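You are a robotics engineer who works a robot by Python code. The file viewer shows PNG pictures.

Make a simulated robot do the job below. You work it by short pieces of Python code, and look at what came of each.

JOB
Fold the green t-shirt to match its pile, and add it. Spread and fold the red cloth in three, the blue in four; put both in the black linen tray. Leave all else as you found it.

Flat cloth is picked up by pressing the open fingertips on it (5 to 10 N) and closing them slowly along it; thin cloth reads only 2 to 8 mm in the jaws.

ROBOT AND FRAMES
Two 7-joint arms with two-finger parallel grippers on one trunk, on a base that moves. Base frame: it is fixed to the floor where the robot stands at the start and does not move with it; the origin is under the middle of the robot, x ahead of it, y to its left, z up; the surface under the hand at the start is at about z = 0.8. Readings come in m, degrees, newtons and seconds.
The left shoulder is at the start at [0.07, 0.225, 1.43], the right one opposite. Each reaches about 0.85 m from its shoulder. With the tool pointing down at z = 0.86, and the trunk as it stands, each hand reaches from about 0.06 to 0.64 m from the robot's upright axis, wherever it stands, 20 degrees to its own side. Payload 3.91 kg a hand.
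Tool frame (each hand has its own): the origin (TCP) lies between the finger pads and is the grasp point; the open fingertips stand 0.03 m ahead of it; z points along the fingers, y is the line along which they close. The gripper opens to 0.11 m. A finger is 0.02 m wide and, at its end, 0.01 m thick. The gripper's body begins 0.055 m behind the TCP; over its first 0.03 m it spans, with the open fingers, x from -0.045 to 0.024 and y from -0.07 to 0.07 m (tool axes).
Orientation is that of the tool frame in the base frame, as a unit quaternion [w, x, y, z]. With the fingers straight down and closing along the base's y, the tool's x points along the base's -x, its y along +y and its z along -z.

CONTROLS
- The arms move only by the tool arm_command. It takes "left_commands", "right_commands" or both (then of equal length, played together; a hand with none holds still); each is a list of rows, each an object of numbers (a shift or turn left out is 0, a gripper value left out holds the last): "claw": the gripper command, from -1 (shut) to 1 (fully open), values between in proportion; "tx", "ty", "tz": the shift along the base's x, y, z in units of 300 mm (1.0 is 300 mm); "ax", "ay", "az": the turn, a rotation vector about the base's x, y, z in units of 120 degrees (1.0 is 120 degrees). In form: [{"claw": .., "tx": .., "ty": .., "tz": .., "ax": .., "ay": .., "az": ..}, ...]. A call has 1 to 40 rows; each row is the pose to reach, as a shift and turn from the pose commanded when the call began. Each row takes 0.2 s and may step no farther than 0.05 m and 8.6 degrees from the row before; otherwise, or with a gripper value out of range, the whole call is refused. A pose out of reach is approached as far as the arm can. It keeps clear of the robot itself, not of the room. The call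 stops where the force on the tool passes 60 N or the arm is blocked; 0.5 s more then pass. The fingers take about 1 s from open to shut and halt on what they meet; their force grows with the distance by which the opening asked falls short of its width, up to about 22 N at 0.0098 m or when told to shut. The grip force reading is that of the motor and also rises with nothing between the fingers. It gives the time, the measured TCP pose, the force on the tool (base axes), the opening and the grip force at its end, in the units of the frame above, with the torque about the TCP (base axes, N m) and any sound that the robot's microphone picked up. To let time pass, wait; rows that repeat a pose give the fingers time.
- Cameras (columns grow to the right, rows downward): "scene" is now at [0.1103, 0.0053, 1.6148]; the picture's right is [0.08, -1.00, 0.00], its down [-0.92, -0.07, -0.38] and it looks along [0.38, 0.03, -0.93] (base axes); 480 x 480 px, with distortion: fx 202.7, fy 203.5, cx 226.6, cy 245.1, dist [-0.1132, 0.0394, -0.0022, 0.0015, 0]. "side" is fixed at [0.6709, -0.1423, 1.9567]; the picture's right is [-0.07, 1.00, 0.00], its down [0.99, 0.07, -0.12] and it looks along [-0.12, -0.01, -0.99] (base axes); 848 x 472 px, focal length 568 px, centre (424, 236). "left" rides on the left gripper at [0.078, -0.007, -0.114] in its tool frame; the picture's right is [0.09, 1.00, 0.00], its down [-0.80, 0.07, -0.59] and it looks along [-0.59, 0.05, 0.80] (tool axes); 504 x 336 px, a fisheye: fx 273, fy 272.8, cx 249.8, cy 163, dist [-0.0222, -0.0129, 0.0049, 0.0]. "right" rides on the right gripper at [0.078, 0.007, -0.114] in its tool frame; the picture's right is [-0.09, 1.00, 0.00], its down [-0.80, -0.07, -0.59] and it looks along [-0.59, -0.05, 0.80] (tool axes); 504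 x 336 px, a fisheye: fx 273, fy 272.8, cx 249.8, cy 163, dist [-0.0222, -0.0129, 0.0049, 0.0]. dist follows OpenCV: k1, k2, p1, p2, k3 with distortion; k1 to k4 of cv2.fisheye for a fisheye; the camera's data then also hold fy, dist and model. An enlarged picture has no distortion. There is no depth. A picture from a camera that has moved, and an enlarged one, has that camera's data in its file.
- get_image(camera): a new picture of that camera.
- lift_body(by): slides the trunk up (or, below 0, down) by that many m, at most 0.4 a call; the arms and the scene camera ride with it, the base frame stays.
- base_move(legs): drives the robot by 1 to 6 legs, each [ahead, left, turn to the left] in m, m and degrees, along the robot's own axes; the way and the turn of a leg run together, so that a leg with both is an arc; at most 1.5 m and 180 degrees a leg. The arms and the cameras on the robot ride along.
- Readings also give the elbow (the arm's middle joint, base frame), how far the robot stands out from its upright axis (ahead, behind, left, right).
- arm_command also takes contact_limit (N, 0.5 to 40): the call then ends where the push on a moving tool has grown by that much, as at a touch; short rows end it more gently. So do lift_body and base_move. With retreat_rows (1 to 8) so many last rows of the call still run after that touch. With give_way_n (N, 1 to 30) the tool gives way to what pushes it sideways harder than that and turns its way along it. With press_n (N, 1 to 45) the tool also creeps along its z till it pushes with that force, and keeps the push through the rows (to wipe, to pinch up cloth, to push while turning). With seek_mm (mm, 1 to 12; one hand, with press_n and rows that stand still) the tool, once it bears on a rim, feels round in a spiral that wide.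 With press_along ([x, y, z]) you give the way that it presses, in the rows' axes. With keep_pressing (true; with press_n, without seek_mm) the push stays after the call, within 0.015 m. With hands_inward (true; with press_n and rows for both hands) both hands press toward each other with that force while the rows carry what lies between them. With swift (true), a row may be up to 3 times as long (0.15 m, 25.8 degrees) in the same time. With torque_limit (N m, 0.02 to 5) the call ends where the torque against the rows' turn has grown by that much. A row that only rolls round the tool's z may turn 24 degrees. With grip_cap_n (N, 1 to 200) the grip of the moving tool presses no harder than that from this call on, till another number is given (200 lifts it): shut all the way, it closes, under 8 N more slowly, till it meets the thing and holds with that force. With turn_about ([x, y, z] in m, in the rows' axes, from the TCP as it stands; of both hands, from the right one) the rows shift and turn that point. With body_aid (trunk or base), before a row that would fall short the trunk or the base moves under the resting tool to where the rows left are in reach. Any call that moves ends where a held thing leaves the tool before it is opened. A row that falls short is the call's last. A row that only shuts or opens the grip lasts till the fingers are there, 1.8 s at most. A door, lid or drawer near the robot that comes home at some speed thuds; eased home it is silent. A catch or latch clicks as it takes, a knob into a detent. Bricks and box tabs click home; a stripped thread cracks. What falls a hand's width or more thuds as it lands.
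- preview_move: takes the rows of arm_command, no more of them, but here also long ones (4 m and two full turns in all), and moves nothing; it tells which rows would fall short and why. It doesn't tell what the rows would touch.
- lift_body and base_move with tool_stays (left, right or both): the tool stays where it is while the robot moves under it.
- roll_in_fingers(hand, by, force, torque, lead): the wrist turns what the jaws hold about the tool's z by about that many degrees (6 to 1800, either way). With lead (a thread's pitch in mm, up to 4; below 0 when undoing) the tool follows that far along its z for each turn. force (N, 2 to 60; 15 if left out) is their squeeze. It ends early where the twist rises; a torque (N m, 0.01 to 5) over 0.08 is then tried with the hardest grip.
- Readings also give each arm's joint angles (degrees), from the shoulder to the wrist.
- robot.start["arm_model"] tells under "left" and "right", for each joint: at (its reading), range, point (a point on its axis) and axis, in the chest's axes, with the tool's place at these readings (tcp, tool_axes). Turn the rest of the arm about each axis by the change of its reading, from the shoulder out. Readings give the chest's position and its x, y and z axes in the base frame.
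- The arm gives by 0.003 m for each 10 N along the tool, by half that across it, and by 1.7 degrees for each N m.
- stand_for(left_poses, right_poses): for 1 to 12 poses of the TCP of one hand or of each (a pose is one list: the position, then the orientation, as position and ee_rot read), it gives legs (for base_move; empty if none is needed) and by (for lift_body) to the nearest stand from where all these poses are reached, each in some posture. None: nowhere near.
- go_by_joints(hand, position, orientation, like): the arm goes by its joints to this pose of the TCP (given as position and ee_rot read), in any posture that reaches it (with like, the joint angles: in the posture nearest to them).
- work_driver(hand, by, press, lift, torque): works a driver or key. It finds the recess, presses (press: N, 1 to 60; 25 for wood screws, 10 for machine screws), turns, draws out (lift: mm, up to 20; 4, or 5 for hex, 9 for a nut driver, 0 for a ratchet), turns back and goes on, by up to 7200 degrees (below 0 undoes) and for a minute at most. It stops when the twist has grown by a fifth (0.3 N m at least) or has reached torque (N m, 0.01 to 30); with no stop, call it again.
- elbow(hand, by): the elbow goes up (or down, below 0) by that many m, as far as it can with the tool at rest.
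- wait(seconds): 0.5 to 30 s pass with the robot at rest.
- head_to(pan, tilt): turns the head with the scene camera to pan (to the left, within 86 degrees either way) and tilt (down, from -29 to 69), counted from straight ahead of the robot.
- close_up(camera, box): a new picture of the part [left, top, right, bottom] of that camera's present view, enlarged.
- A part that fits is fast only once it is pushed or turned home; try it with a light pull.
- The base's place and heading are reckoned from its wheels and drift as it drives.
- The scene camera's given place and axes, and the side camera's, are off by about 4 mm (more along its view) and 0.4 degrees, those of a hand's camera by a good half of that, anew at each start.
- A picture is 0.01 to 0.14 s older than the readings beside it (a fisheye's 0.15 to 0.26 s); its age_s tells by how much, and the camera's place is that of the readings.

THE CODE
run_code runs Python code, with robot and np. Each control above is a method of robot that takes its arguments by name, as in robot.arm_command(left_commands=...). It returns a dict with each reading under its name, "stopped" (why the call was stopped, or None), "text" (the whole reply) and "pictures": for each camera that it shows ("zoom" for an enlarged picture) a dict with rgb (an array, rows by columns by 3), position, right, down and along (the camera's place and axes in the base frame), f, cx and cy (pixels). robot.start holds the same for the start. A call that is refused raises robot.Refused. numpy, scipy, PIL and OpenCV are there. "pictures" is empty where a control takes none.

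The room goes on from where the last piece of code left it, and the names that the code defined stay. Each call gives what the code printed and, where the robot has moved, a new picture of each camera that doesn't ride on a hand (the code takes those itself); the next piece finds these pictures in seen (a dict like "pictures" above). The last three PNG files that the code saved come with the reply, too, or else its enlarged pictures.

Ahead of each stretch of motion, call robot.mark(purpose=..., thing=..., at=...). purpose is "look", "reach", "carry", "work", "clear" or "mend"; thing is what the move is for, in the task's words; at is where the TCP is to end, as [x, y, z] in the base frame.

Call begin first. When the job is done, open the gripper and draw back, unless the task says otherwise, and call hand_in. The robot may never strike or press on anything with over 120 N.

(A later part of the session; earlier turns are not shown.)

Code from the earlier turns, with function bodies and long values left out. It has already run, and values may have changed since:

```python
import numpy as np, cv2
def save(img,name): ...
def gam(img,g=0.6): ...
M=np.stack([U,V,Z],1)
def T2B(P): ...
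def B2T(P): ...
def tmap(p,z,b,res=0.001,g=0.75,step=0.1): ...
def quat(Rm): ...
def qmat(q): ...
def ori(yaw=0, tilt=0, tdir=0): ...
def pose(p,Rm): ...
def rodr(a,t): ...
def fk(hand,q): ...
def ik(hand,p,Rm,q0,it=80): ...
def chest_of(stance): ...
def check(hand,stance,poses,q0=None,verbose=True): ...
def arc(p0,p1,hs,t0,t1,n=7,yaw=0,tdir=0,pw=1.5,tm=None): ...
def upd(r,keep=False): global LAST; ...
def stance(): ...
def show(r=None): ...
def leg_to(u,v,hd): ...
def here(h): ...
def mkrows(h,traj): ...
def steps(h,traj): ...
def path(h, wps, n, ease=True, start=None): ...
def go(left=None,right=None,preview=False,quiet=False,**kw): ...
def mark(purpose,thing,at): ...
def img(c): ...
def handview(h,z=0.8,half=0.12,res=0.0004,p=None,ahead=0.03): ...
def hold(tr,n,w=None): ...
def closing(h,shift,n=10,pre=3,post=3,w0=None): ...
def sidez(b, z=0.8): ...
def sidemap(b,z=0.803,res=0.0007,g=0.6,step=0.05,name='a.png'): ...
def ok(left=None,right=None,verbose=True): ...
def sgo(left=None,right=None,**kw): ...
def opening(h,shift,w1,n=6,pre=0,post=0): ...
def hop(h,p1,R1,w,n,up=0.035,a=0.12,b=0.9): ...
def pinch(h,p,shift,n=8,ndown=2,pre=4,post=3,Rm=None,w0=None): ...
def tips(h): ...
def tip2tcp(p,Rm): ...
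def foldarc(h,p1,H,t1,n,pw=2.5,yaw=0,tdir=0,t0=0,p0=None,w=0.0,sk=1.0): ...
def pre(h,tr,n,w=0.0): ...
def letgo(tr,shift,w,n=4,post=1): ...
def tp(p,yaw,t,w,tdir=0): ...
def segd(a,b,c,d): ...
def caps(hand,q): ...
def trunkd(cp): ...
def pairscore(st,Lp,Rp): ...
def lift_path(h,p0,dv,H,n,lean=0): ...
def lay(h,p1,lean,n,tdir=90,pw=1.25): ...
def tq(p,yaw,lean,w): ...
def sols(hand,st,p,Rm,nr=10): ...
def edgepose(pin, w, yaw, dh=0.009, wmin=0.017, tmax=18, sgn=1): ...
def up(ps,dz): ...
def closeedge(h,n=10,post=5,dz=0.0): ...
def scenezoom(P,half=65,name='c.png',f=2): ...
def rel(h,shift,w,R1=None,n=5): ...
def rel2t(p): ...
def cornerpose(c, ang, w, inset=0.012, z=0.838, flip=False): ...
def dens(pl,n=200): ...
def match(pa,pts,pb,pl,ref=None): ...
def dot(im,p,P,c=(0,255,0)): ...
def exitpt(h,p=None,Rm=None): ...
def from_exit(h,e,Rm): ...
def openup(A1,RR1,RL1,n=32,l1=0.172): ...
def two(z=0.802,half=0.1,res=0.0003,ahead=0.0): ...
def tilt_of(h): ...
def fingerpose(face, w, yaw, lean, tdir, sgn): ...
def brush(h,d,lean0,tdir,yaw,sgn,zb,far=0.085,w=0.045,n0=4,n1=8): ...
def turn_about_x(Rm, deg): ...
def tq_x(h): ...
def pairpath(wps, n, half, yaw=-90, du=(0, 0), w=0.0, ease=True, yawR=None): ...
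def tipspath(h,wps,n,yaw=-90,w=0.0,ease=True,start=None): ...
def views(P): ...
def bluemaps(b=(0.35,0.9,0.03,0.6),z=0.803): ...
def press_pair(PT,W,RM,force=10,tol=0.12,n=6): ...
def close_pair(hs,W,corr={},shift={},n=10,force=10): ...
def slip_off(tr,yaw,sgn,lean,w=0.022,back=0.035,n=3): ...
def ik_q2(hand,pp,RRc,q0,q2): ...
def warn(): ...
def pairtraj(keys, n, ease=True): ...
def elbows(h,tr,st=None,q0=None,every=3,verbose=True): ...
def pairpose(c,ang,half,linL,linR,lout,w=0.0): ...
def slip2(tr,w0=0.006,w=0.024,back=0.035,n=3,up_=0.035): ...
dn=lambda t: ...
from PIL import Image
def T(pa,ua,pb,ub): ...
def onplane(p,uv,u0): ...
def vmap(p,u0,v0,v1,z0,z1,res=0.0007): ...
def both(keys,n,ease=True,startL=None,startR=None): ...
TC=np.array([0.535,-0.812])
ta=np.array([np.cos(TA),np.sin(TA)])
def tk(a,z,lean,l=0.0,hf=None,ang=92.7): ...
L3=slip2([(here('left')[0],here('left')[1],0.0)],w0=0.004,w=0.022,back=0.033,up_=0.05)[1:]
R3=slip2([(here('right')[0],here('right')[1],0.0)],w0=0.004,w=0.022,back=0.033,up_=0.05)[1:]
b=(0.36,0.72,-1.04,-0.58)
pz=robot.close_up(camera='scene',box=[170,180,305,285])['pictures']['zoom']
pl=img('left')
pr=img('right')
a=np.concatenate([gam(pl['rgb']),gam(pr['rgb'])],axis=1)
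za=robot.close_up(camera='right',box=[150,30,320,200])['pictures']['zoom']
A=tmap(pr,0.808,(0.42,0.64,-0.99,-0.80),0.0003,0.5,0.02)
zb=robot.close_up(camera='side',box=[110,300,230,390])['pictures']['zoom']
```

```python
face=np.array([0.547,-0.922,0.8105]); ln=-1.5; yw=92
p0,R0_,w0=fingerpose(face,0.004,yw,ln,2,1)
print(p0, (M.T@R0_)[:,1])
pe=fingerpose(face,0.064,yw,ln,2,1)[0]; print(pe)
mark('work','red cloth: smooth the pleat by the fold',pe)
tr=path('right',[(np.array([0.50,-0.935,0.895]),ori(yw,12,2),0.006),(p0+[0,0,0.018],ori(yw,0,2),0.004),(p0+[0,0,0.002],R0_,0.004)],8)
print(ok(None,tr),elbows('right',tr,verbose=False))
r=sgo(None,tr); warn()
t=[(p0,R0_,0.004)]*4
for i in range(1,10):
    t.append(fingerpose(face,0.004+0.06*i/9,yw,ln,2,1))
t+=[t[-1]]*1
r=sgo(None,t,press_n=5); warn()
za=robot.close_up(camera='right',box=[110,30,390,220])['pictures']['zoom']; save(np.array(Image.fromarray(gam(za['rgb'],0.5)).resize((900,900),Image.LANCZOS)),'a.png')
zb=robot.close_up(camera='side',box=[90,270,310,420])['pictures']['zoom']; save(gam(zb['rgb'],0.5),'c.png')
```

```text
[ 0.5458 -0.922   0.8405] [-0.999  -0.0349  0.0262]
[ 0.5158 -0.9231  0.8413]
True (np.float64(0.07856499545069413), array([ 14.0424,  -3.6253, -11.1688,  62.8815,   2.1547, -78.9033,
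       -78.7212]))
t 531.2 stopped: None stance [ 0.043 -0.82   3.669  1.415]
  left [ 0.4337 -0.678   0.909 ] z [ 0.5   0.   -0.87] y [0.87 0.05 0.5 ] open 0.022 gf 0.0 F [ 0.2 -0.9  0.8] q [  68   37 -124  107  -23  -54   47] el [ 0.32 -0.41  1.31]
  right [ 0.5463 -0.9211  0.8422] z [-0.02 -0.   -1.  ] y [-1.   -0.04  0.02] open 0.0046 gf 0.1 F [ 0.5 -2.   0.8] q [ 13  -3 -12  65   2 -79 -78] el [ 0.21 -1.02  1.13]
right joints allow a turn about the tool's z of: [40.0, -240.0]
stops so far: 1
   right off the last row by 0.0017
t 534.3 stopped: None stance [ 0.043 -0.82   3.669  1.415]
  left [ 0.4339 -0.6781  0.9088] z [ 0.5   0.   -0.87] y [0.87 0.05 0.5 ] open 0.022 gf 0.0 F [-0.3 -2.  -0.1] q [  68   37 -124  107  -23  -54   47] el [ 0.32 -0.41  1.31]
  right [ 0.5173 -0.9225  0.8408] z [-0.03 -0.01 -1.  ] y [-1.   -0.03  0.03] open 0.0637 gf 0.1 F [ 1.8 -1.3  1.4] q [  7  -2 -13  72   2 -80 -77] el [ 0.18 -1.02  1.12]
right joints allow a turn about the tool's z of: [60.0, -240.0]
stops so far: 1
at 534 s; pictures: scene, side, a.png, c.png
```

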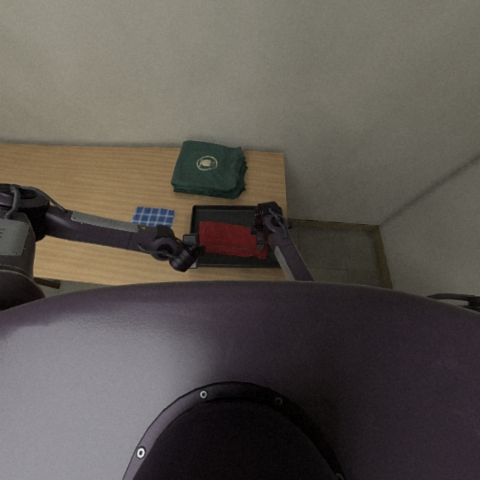

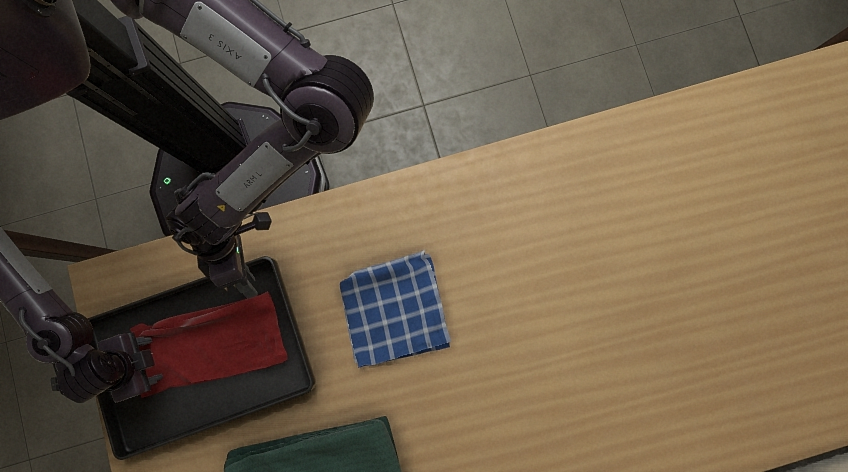

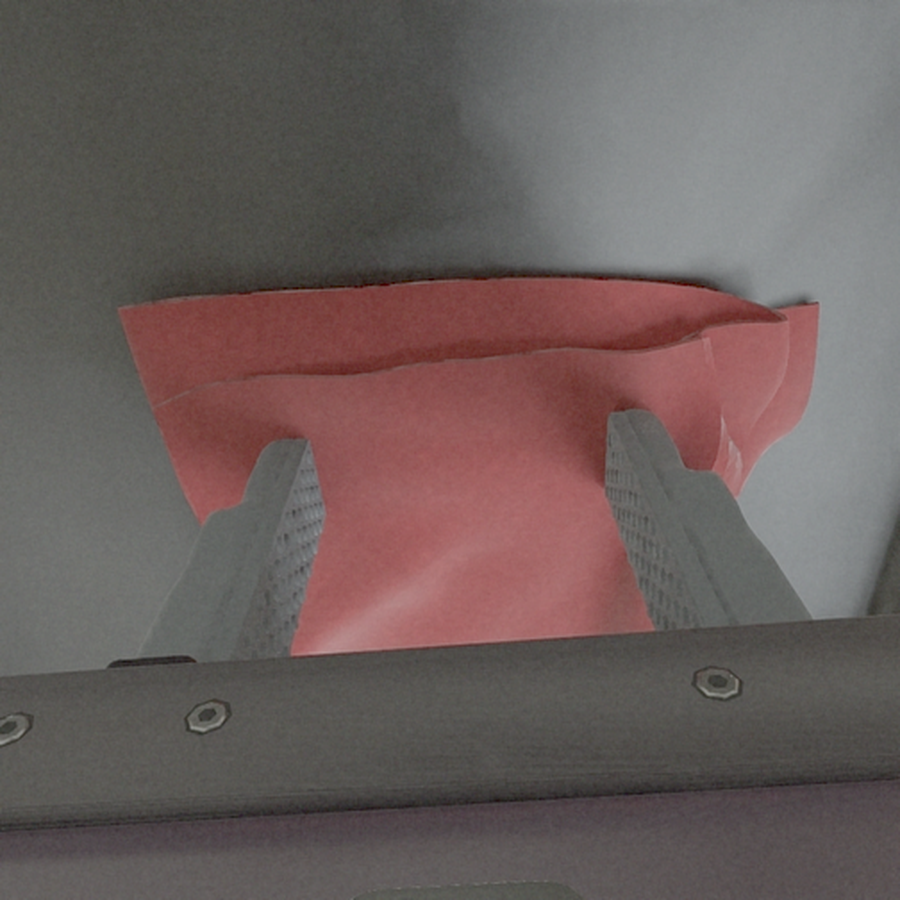

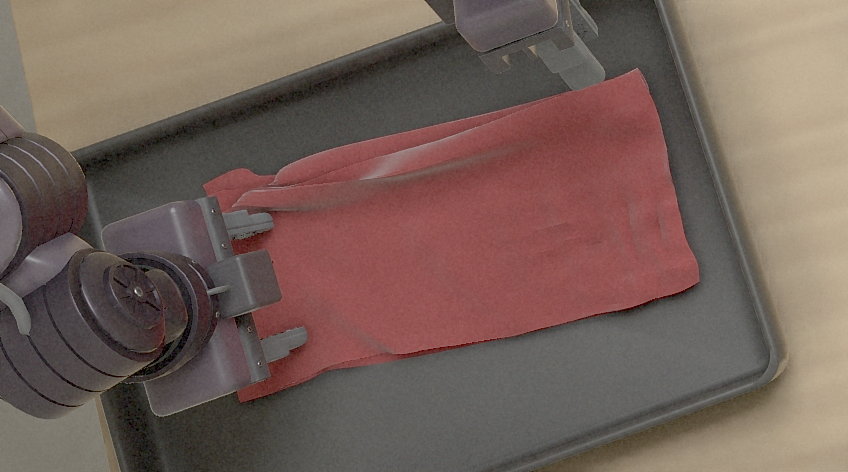

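```python
b=(0.36,0.72,-1.04,-0.58)
pz=robot.close_up(camera='scene',box=[170,180,305,285])['pictures']['zoom']; save(tmap(pz,0.81,b,0.0005,0.5,0.02),'a.png')
pl=img('left'); pr=img('right')
save(tmap(pr,0.81,(0.40,0.62,-0.99,-0.84),0.0003,0.5,0.02),'c.png')
sidemap(b,z=0.81,res=0.0005,g=0.5,step=0.02,name='b.png')
```

```text
at 534 s; pictures: a.png, c.png, b.png
```

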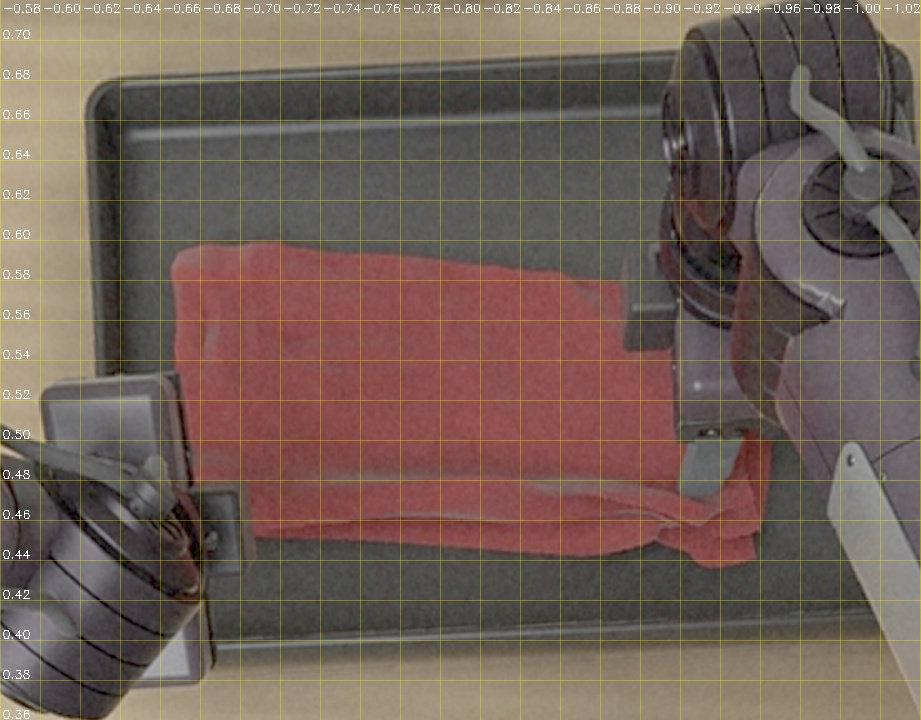

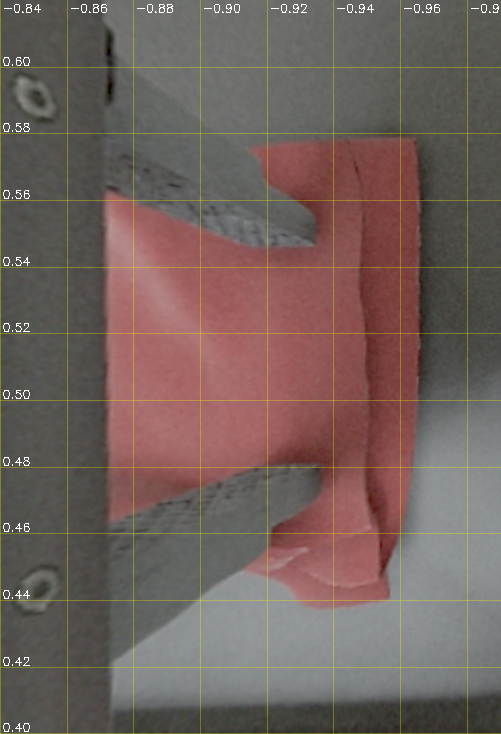

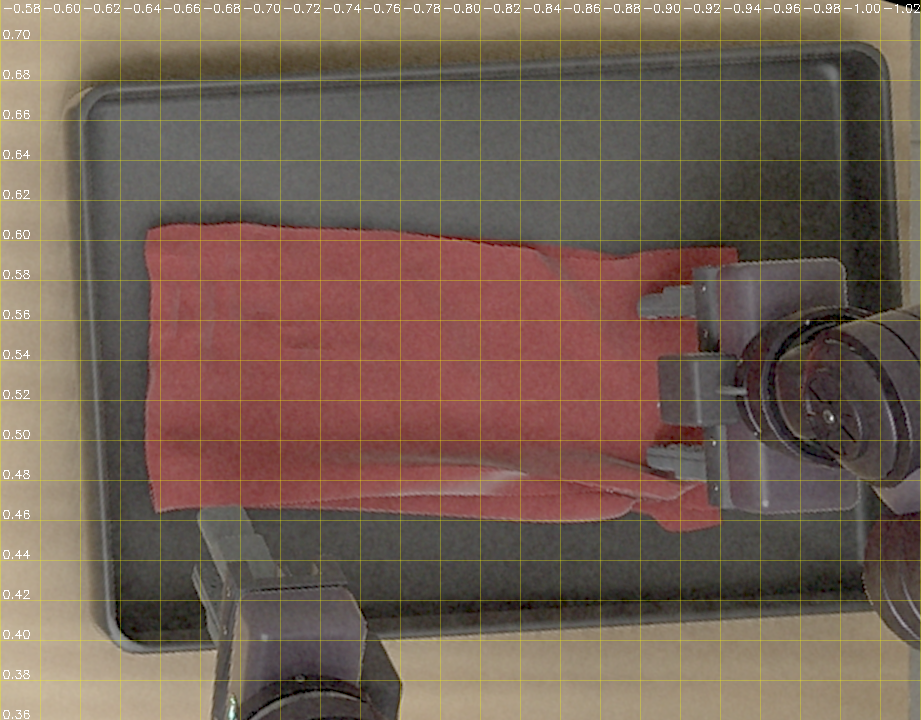

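```python
p0,Rm0=here('right'); Rl=ori(92,-0.3,2)
t=[(p0,Rl,0.064)]*3
n=7
for i in range(1,n+1):
    f=0.5*(1-np.cos(np.pi*i/n)); t.append((p0+np.array([0.030,0.001,0])*f,ori(92+5.5*f,-0.3,2),0.064))
mark('mend','red cloth: slide its right end back square in the tray',t[-1][0])
r=sgo(None,t,press_n=3.5); warn()
p1,R1_=here('right')
up=path('right',[(p1+[0,0,0.025],R1_,0.064),(p1+[-0.03,0.02,0.075],ori(94,12,0),0.064)],5)
mark('clear','red cloth',up[-1][0])
r=sgo(None,up); warn()
b=(0.36,0.72,-1.04,-0.58)
pz=robot.close_up(camera='scene',box=[170,180,305,285])['pictures']['zoom']; save(tmap(pz,0.81,b,0.0005,0.5,0.02),'a.png')
pr=img('right'); save(np.array(Image.fromarray(gam(pr['rgb'],0.5)).resize((1008,672),Image.LANCZOS)),'c.png')
sidemap(b,z=0.81,res=0.0005,g=0.5,step=0.02,name='b.png')
```

```text
right off the last row by 0.0013
t 536.7 stopped: None stance [ 0.043 -0.82   3.669  1.415]
  left [ 0.4337 -0.678   0.909 ] z [ 0.5   0.   -0.87] y [0.87 0.05 0.5 ] open 0.022 gf 0.0 F [-0.6 -1.1  0.6] q [  68   37 -124  107  -23  -54   47] el [ 0.32 -0.41  1.31]
  right [ 0.5464 -0.9216  0.8398] z [-0.01  0.01 -1.  ] y [-0.99 -0.13  0.01] open 0.064 gf 0.1 F [-1.3 -0.8  3.6] q [ 12  -3 -11  65  -2 -78 -80] el [ 0.21 -1.02  1.13]
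right joints allow a turn about the tool's z of: [50.0, -230.0]
stops so far: 1
t 538.2 stopped: None stance [ 0.043 -0.82   3.669  1.415]
  left [ 0.434  -0.6781  0.909 ] z [ 0.5   0.   -0.87] y [0.87 0.05 0.5 ] open 0.022 gf 0.0 F [-0.9 -1.8  0. ] q [  68   37 -124  107  -24  -54   47] el [ 0.32 -0.41  1.31]
  right [ 0.5166 -0.9013  0.9141] z [ 0.21 -0.   -0.98] y [-0.97 -0.08 -0.21] open 0.064 gf 0.2 F [ 1.  -1.3 -0.5] q [  0   5 -23  92   4 -80 -71] el [ 0.15 -1.06  1.12]
right joints allow a turn about the tool's z of: [100.0, -250.0]
stops so far: 1
at 538 s; pictures: scene, side, a.png, c.png, b.png
```

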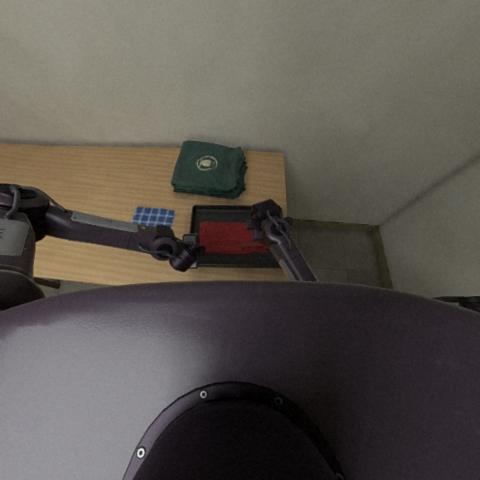

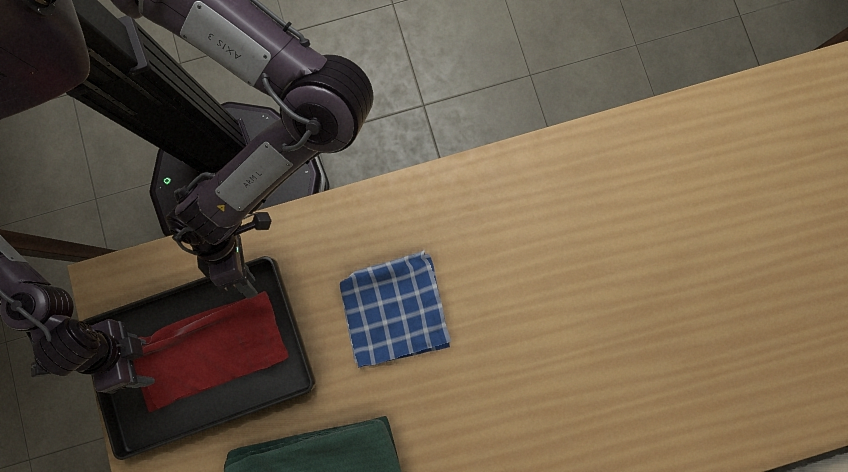

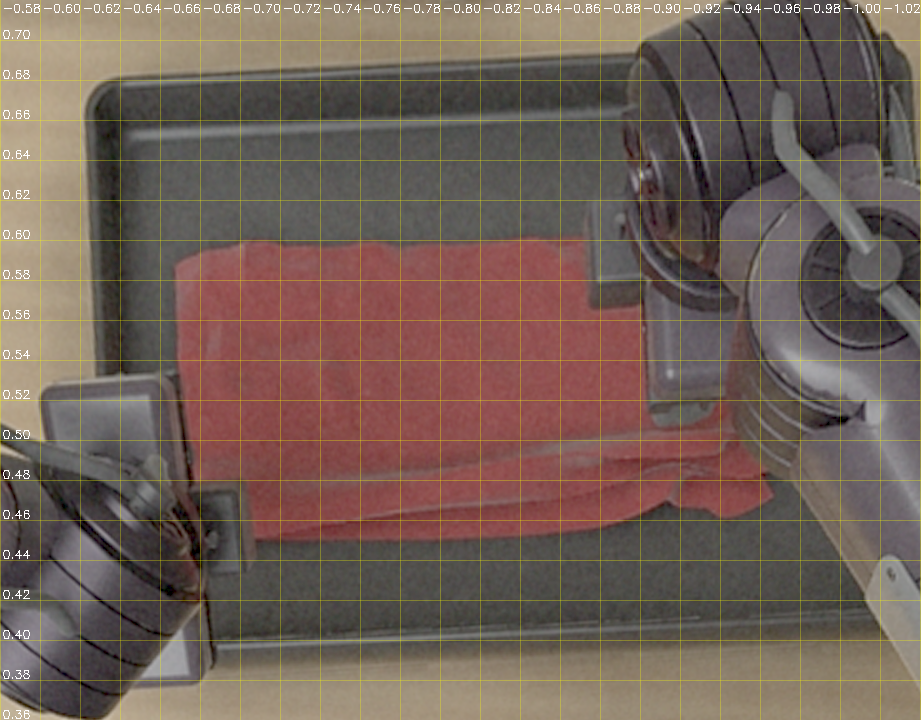

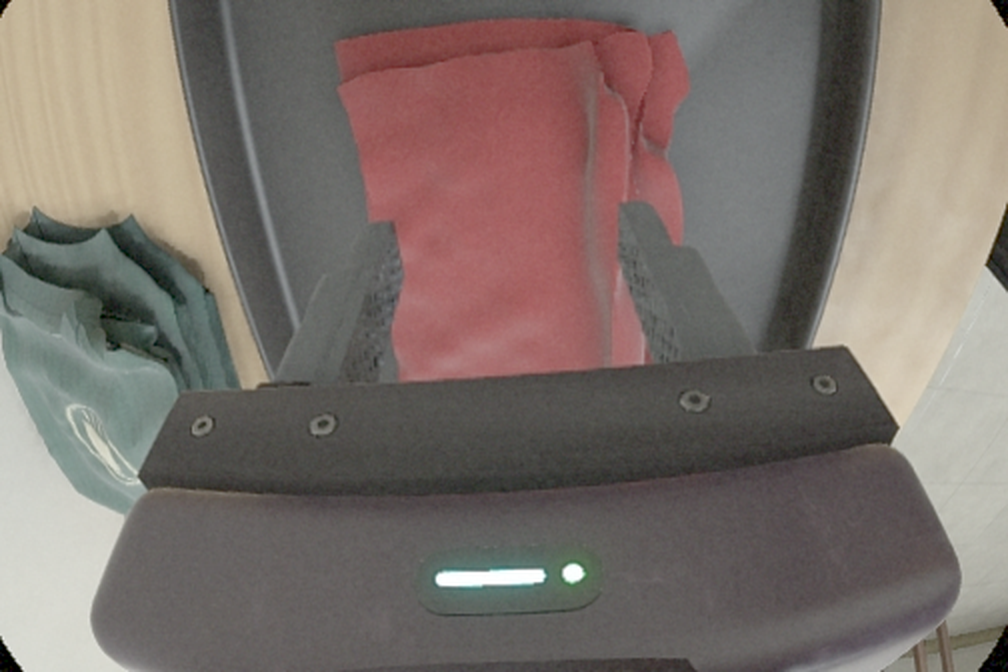

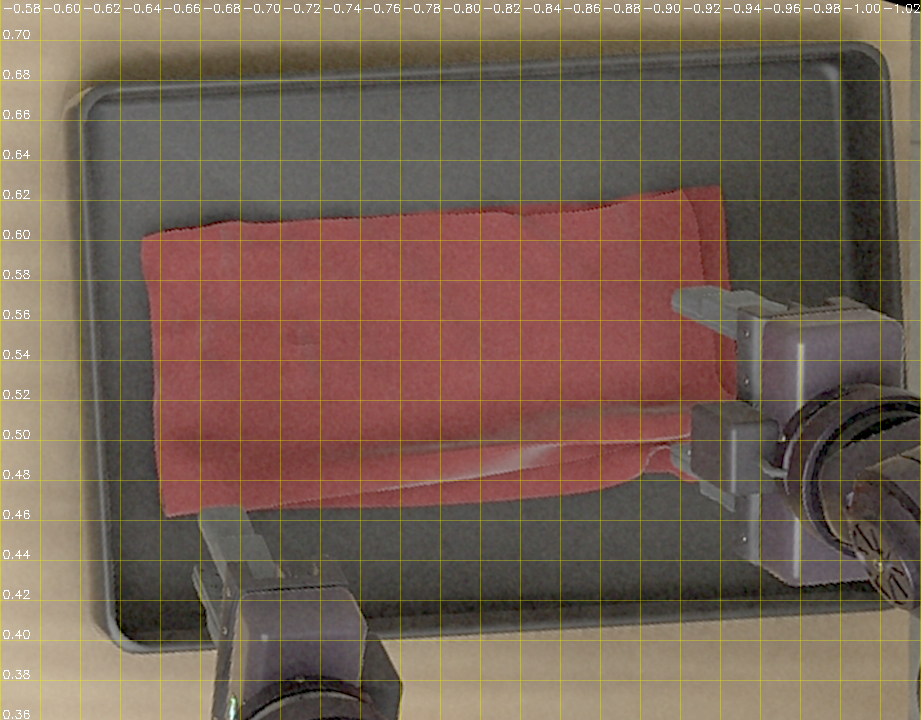

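```python
leg=leg_to(0.06,-0.445,stance()[2]); print(leg)
mark('reach','blue cloth',(0.48,-0.44,0.9))
r=robot.base_move(legs=[leg]); upd(r); show(r); warn()
b=(0.40,0.72,-0.60,-0.28)
pz=robot.close_up(camera='scene',box=[180,190,290,285])['pictures']['zoom']; A=tmap(pz,0.806,b,0.0005,0.7,0.02)
psd=sidez(b,0.806); B=tmap(psd,0.806,b,0.0005,0.7,0.02); save(np.concatenate([A,B],1),'a.png')
pl=img('left'); pr=img('right')
a=np.concatenate([gam(pl['rgb']),gam(pr['rgb'])],axis=1)
Image.fromarray(a).resize((a.shape[1]*3//2,a.shape[0]*3//2),Image.LANCZOS).save('c.png')
sidemap((0.36,0.72,-1.04,-0.58),z=0.81,res=0.0005,g=0.5,step=0.02,name='b.png')
```

```text
[0.04062929863805265, 0.3733954486032222, 0.0]
t 540.6 stopped: None stance [ 0.058 -0.445  3.769  1.415]
  left [ 0.4475 -0.3007  0.9086] z [ 0.5   0.   -0.87] y [0.87 0.05 0.5 ] open 0.022 gf 0.1 F [-0.6 -1.5 -0.4] q [  67   36 -123  107  -24  -54   47] el [ 0.33 -0.04  1.31]
  right [ 0.5306 -0.5237  0.9137] z [ 0.21 -0.01 -0.98] y [-0.98 -0.07 -0.21] open 0.064 gf 0.0 F [ 0.1 -2.2  0. ] q [  0   5 -23  92   5 -80 -71] el [ 0.16 -0.69  1.12]
at 541 s; pictures: scene, side, a.png, c.png, b.png
```

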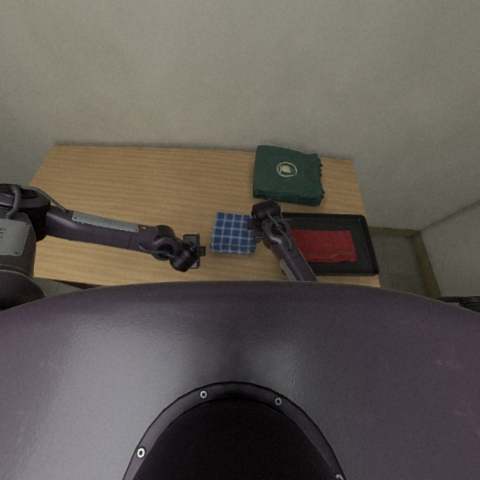

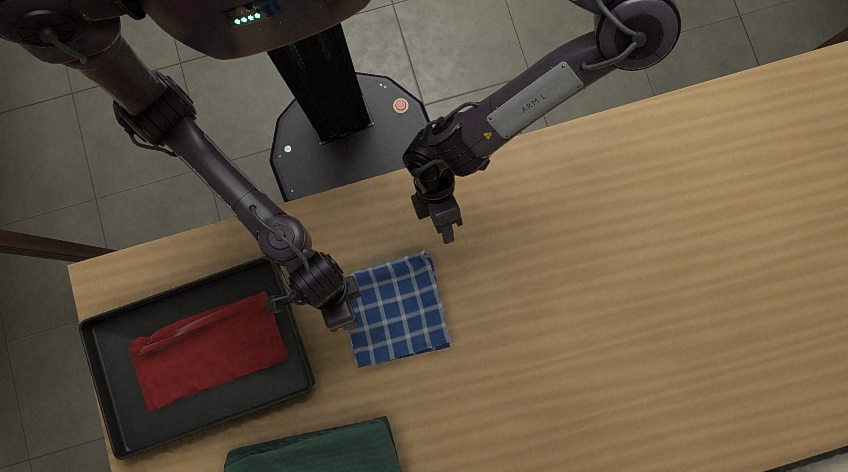

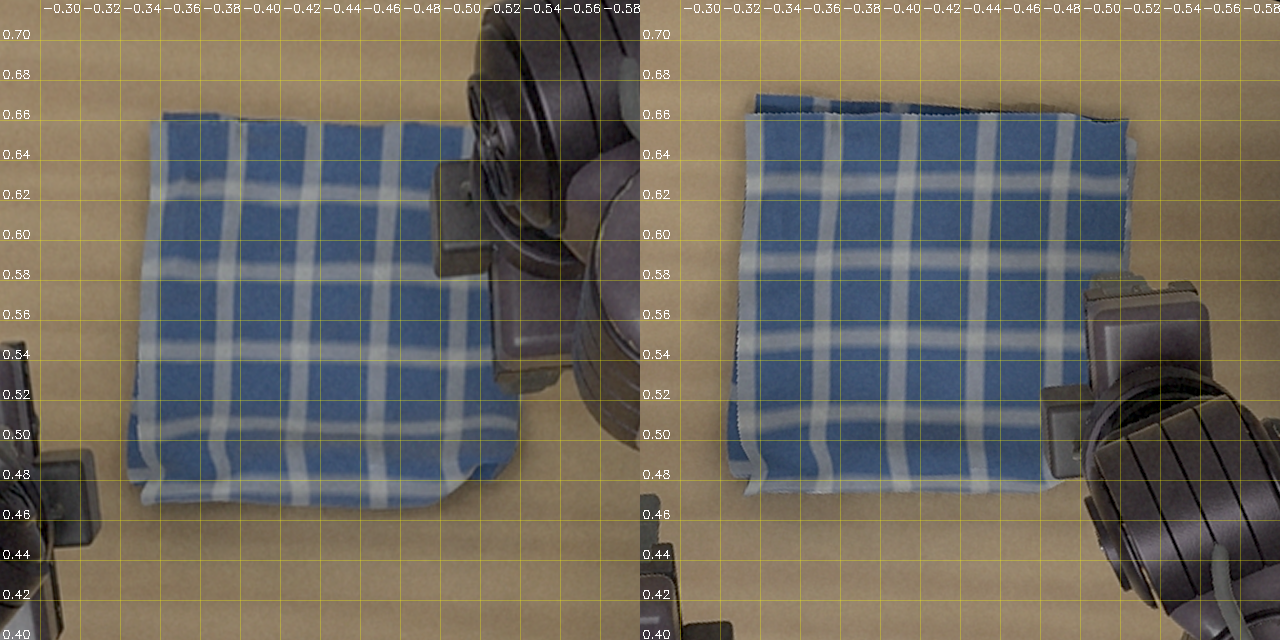

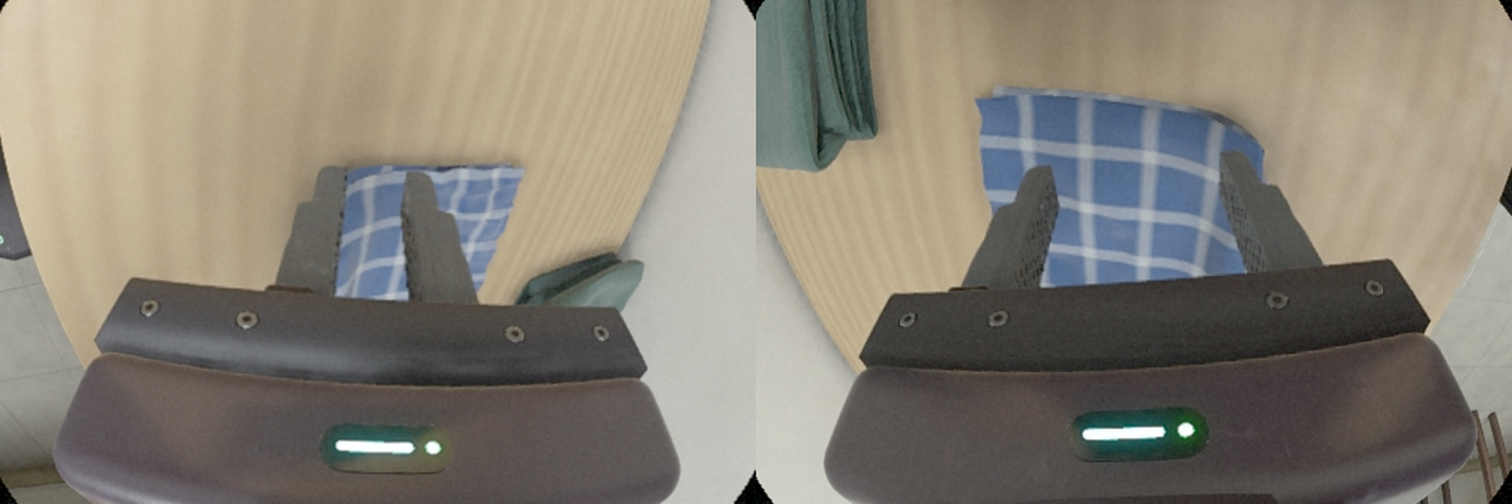

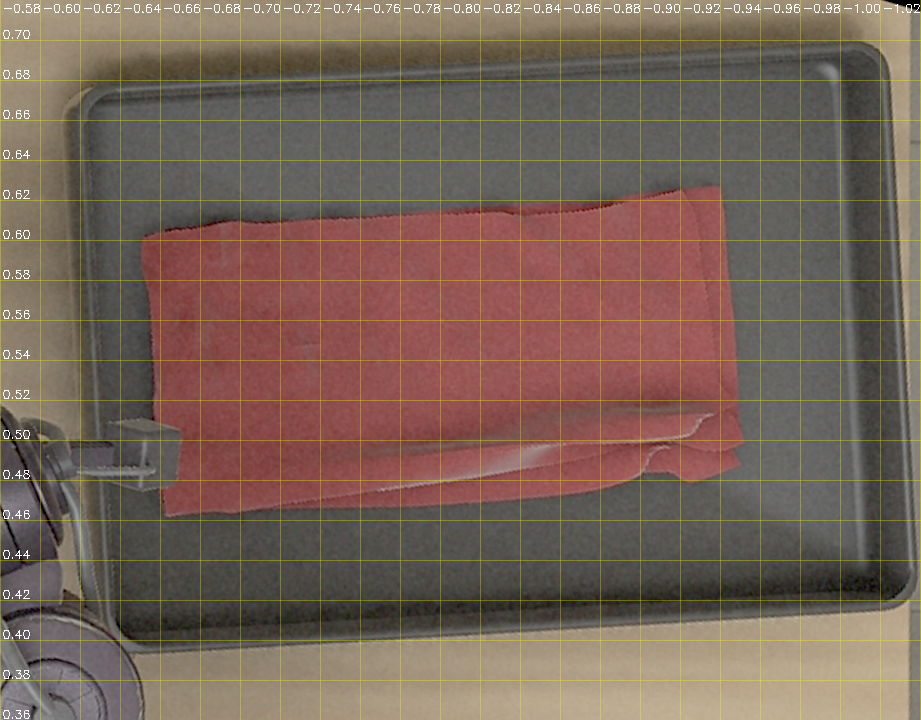

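```python
A=tmap(pl,0.806,(0.44,0.68,-0.46,-0.30),0.0003,0.7,0.02); B=tmap(pr,0.806,(0.44,0.68,-0.58,-0.42),0.0003,0.7,0.02)
n=min(len(A),len(B)); save(np.concatenate([A[:n],B[:n]],1),'a.png')
z=robot.close_up(camera='scene',box=[205,230,265,262])['pictures']['zoom']; save(np.array(Image.fromarray(gam(z['rgb'],0.7)).resize((900,900),Image.LANCZOS)),'b.png')
z=robot.close_up(camera='side',box=[330,235,450,305])['pictures']['zoom']; save(gam(z['rgb'],0.7),'c.png')
```

```text
at 541 s; pictures: a.png, b.png, c.png
```

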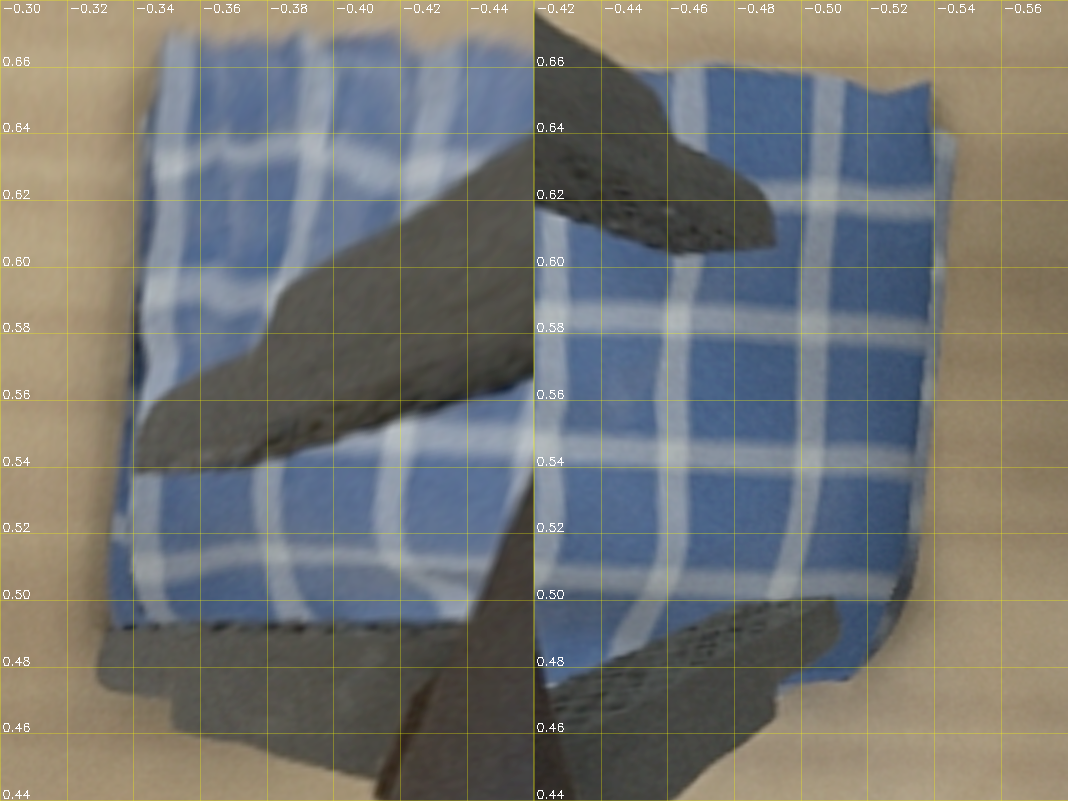

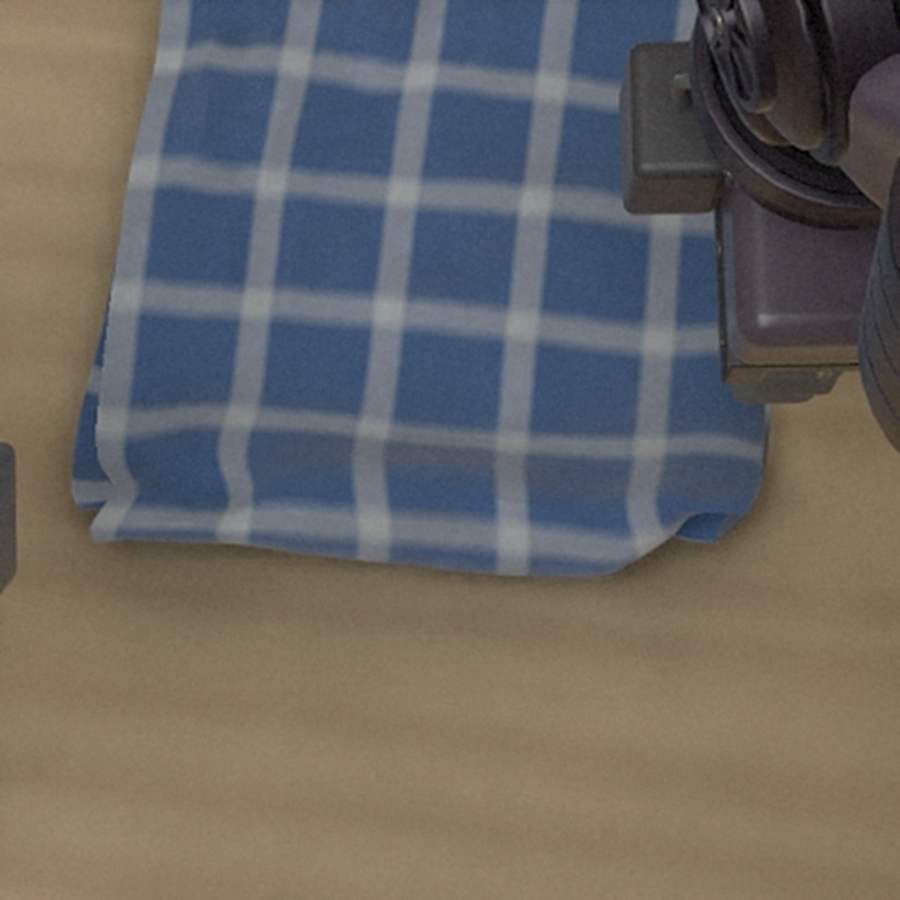

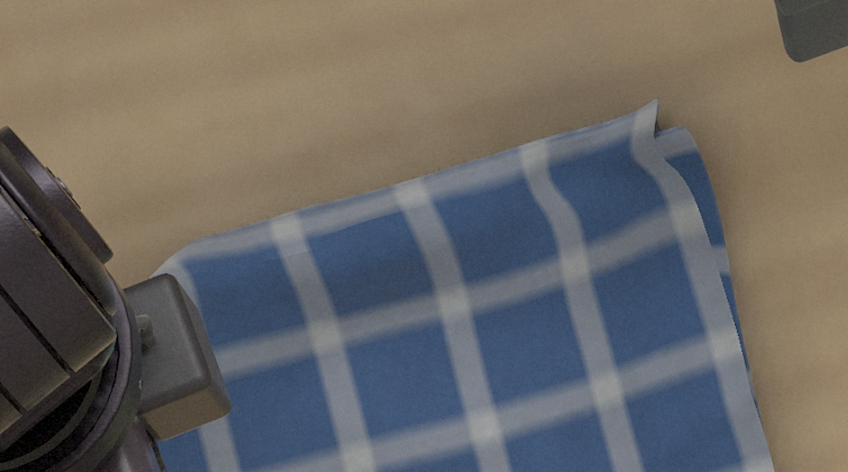

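```python
FACE={'left':np.array([0.507,-0.362,0.8062]),'right':np.array([0.503,-0.505,0.8062])}
YW={'left':-92,'right':88}; SG={'left':-1,'right':1}; WB=0.056
tr={}
for h in FACE:
    p,Rm,_=fingerpose(FACE[h],WB,YW[h],4,-2,SG[h]); p0=here(h)[0]
    mid=0.4*p0+0.6*p; mid[2]=0.895
    tr[h]=path(h,[(mid,ori(YW[h],12 if h=='left' else 7,-2),WB),(p+[0,0,0.022],Rm,WB)],8)
    print(h,p)
print(ok(tr['left'],tr['right']),elbows('left',tr['left'],verbose=False),elbows('right',tr['right'],verbose=False))
mark('reach','blue cloth: both ends of its near fold',(0.477,-0.433,0.835))
r=sgo(tr['left'],tr['right']); warn()
A,pl=handview('left',0.806,0.07,0.0003,ahead=0.01); B,pr=handview('right',0.806,0.07,0.0003,ahead=0.01)
n=min(len(A),len(B)); save(np.concatenate([A[:n],B[:n]],1),'b.png')
za=robot.close_up(camera='left',box=[130,30,370,210])['pictures']['zoom']; zb=robot.close_up(camera='right',box=[130,30,370,210])['pictures']['zoom']
save(np.concatenate([gam(za['rgb']),gam(zb['rgb'])],1),'a.png')
```

```text
left [ 0.477  -0.361   0.8342]
right [ 0.473  -0.504   0.8342]
True (np.float64(0.1344028271447812), array([  61.4359,   16.2105, -108.4226,   73.582 ,  -54.102 ,  -22.0162,
         49.5261])) (np.float64(0.09593342917659026), array([ -2.4994,   1.7276, -25.2832,  84.9913,   7.8725, -78.5596,
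       -66.6529]))
t 543.2 stopped: None stance [ 0.058 -0.445  3.769  1.415]
  left [ 0.4778 -0.3621  0.8572] z [ 0.07 -0.   -1.  ] y [ 1.   -0.04  0.07] open 0.0549 gf 0.0 F [1.4 0.4 0.5] q [  61   17 -107   75  -55  -23   49] el [ 0.36 -0.13  1.27]
  right [ 0.4725 -0.5056  0.8562] z [ 0.07 -0.   -1.  ] y [-1.    0.04 -0.07] open 0.056 gf 0.0 F [ 1.4 -2.  -0.2] q [ -4   2 -26  87   7 -78 -66] el [ 0.14 -0.67  1.12]
left joints allow a turn about the tool's z of: [250.0, -270.0]
right joints allow a turn about the tool's z of: [70.0, -260.0]
stops so far: 1
at 543 s; pictures: scene, side, b.png, a.png
```

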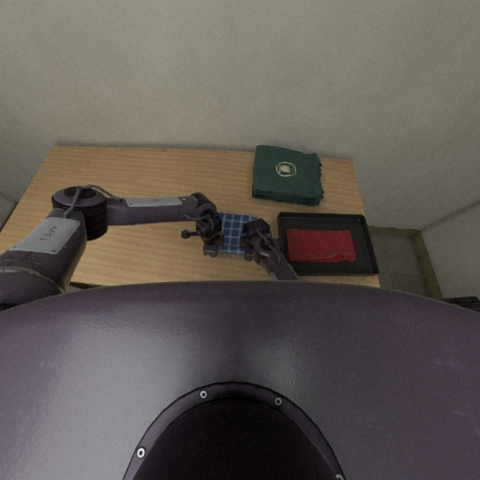

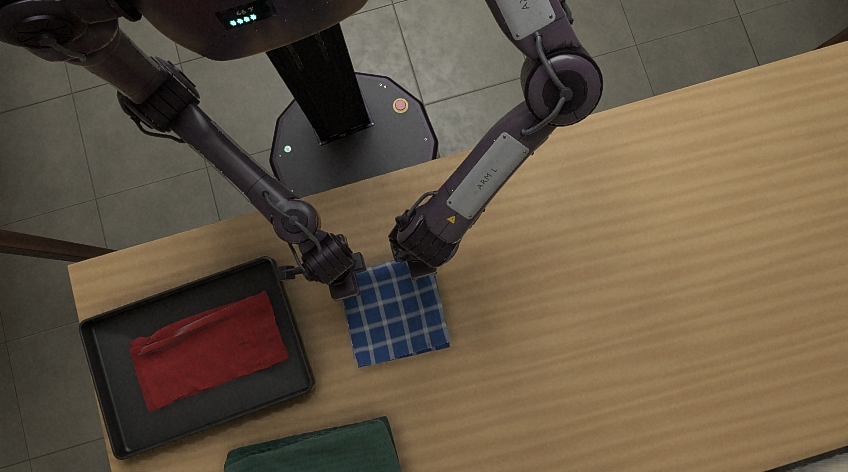

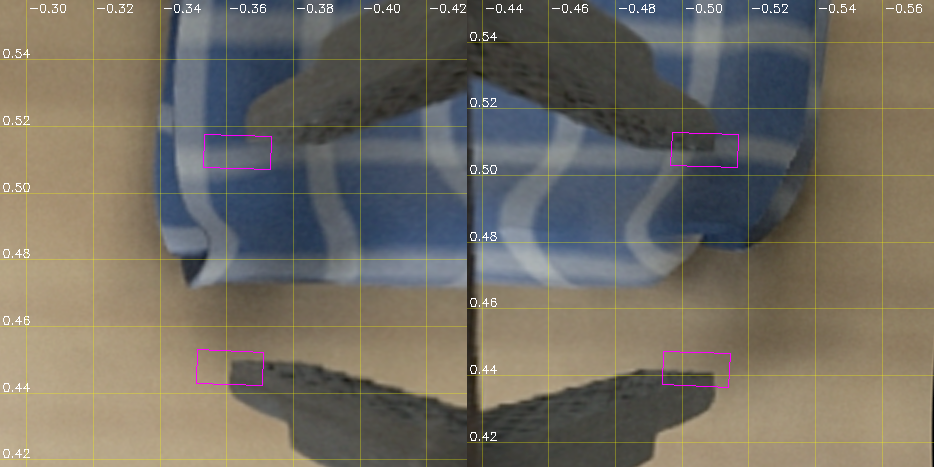

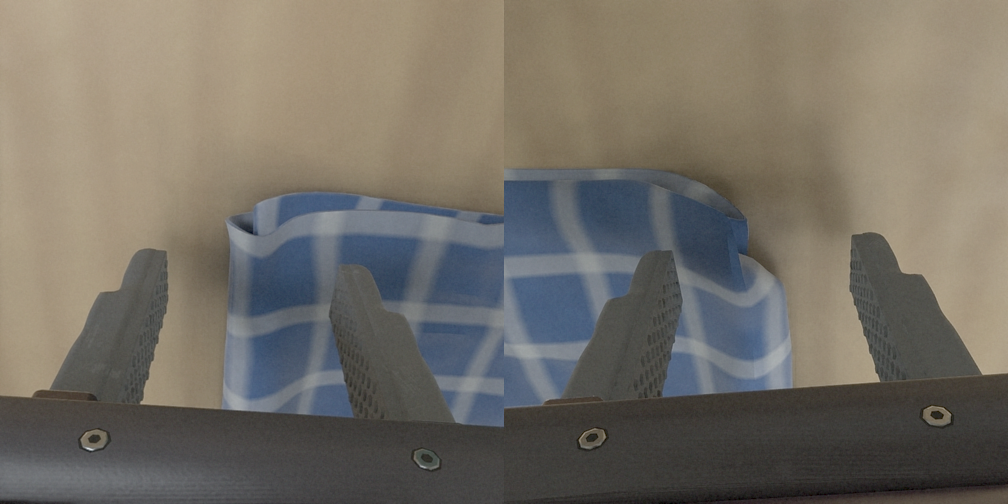

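```python
tr={}
for h in FACE:
    p,Rm,_=fingerpose(FACE[h],WB,YW[h],4,-2,SG[h]); p0=here(h)[0]
    t=[(p0+(p-p0)*f,Rm,WB) for f in (0.45,0.8,0.95,1)]+[(p,Rm,WB)]*4
    for w in (0.050,0.044,0.038,0.032,0.026,0.020,0.013,0.0):
        we=max(w,0.007); ln=np.degrees(np.arcsin(0.0042/(we+0.012)))
        q,Rq,_=fingerpose(FACE[h],we,YW[h],max(4,min(ln,11)),-2,SG[h]); t.append((q,Rq,w))
    t+=[t[-1]]*4; tr[h]=t
r=sgo(tr['left'],tr['right'],press_n=6); warn()
za=robot.close_up(camera='left',box=[160,40,340,200])['pictures']['zoom']; zb=robot.close_up(camera='right',box=[160,40,340,200])['pictures']['zoom']
save(np.concatenate([gam(za['rgb']),gam(zb['rgb'])],1),'a.png')
z=robot.close_up(camera='side',box=[310,230,490,380])['pictures']['zoom']; save(gam(z['rgb'],0.7),'c.png')
```

```text
left off the last row by 0.0033
   right off the last row by 0.0032
t 547.5 stopped: None stance [ 0.058 -0.445  3.769  1.415]
  left [ 0.4988 -0.364   0.8328] z [ 0.19 -0.   -0.98] y [ 0.98 -0.04  0.19] open 0.0073 gf 6.3 F [-0.8  0.5  6.7] q [  59   16 -110   71  -45  -28   45] el [ 0.35 -0.14  1.26]
  right [ 0.4935 -0.5062  0.8322] z [ 0.19 -0.01 -0.98] y [-0.98  0.04 -0.19] open 0.0063 gf 4.4 F [-0.7 -2.2  3.8] q [ -1   4 -29  81   9 -68 -64] el [ 0.15 -0.68  1.12]
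left joints allow a turn about the tool's z of: [240.0, -270.0]
right joints allow a turn about the tool's z of: [50.0, -250.0]
stops so far: 1
at 548 s; pictures: scene, side, a.png, c.png
```

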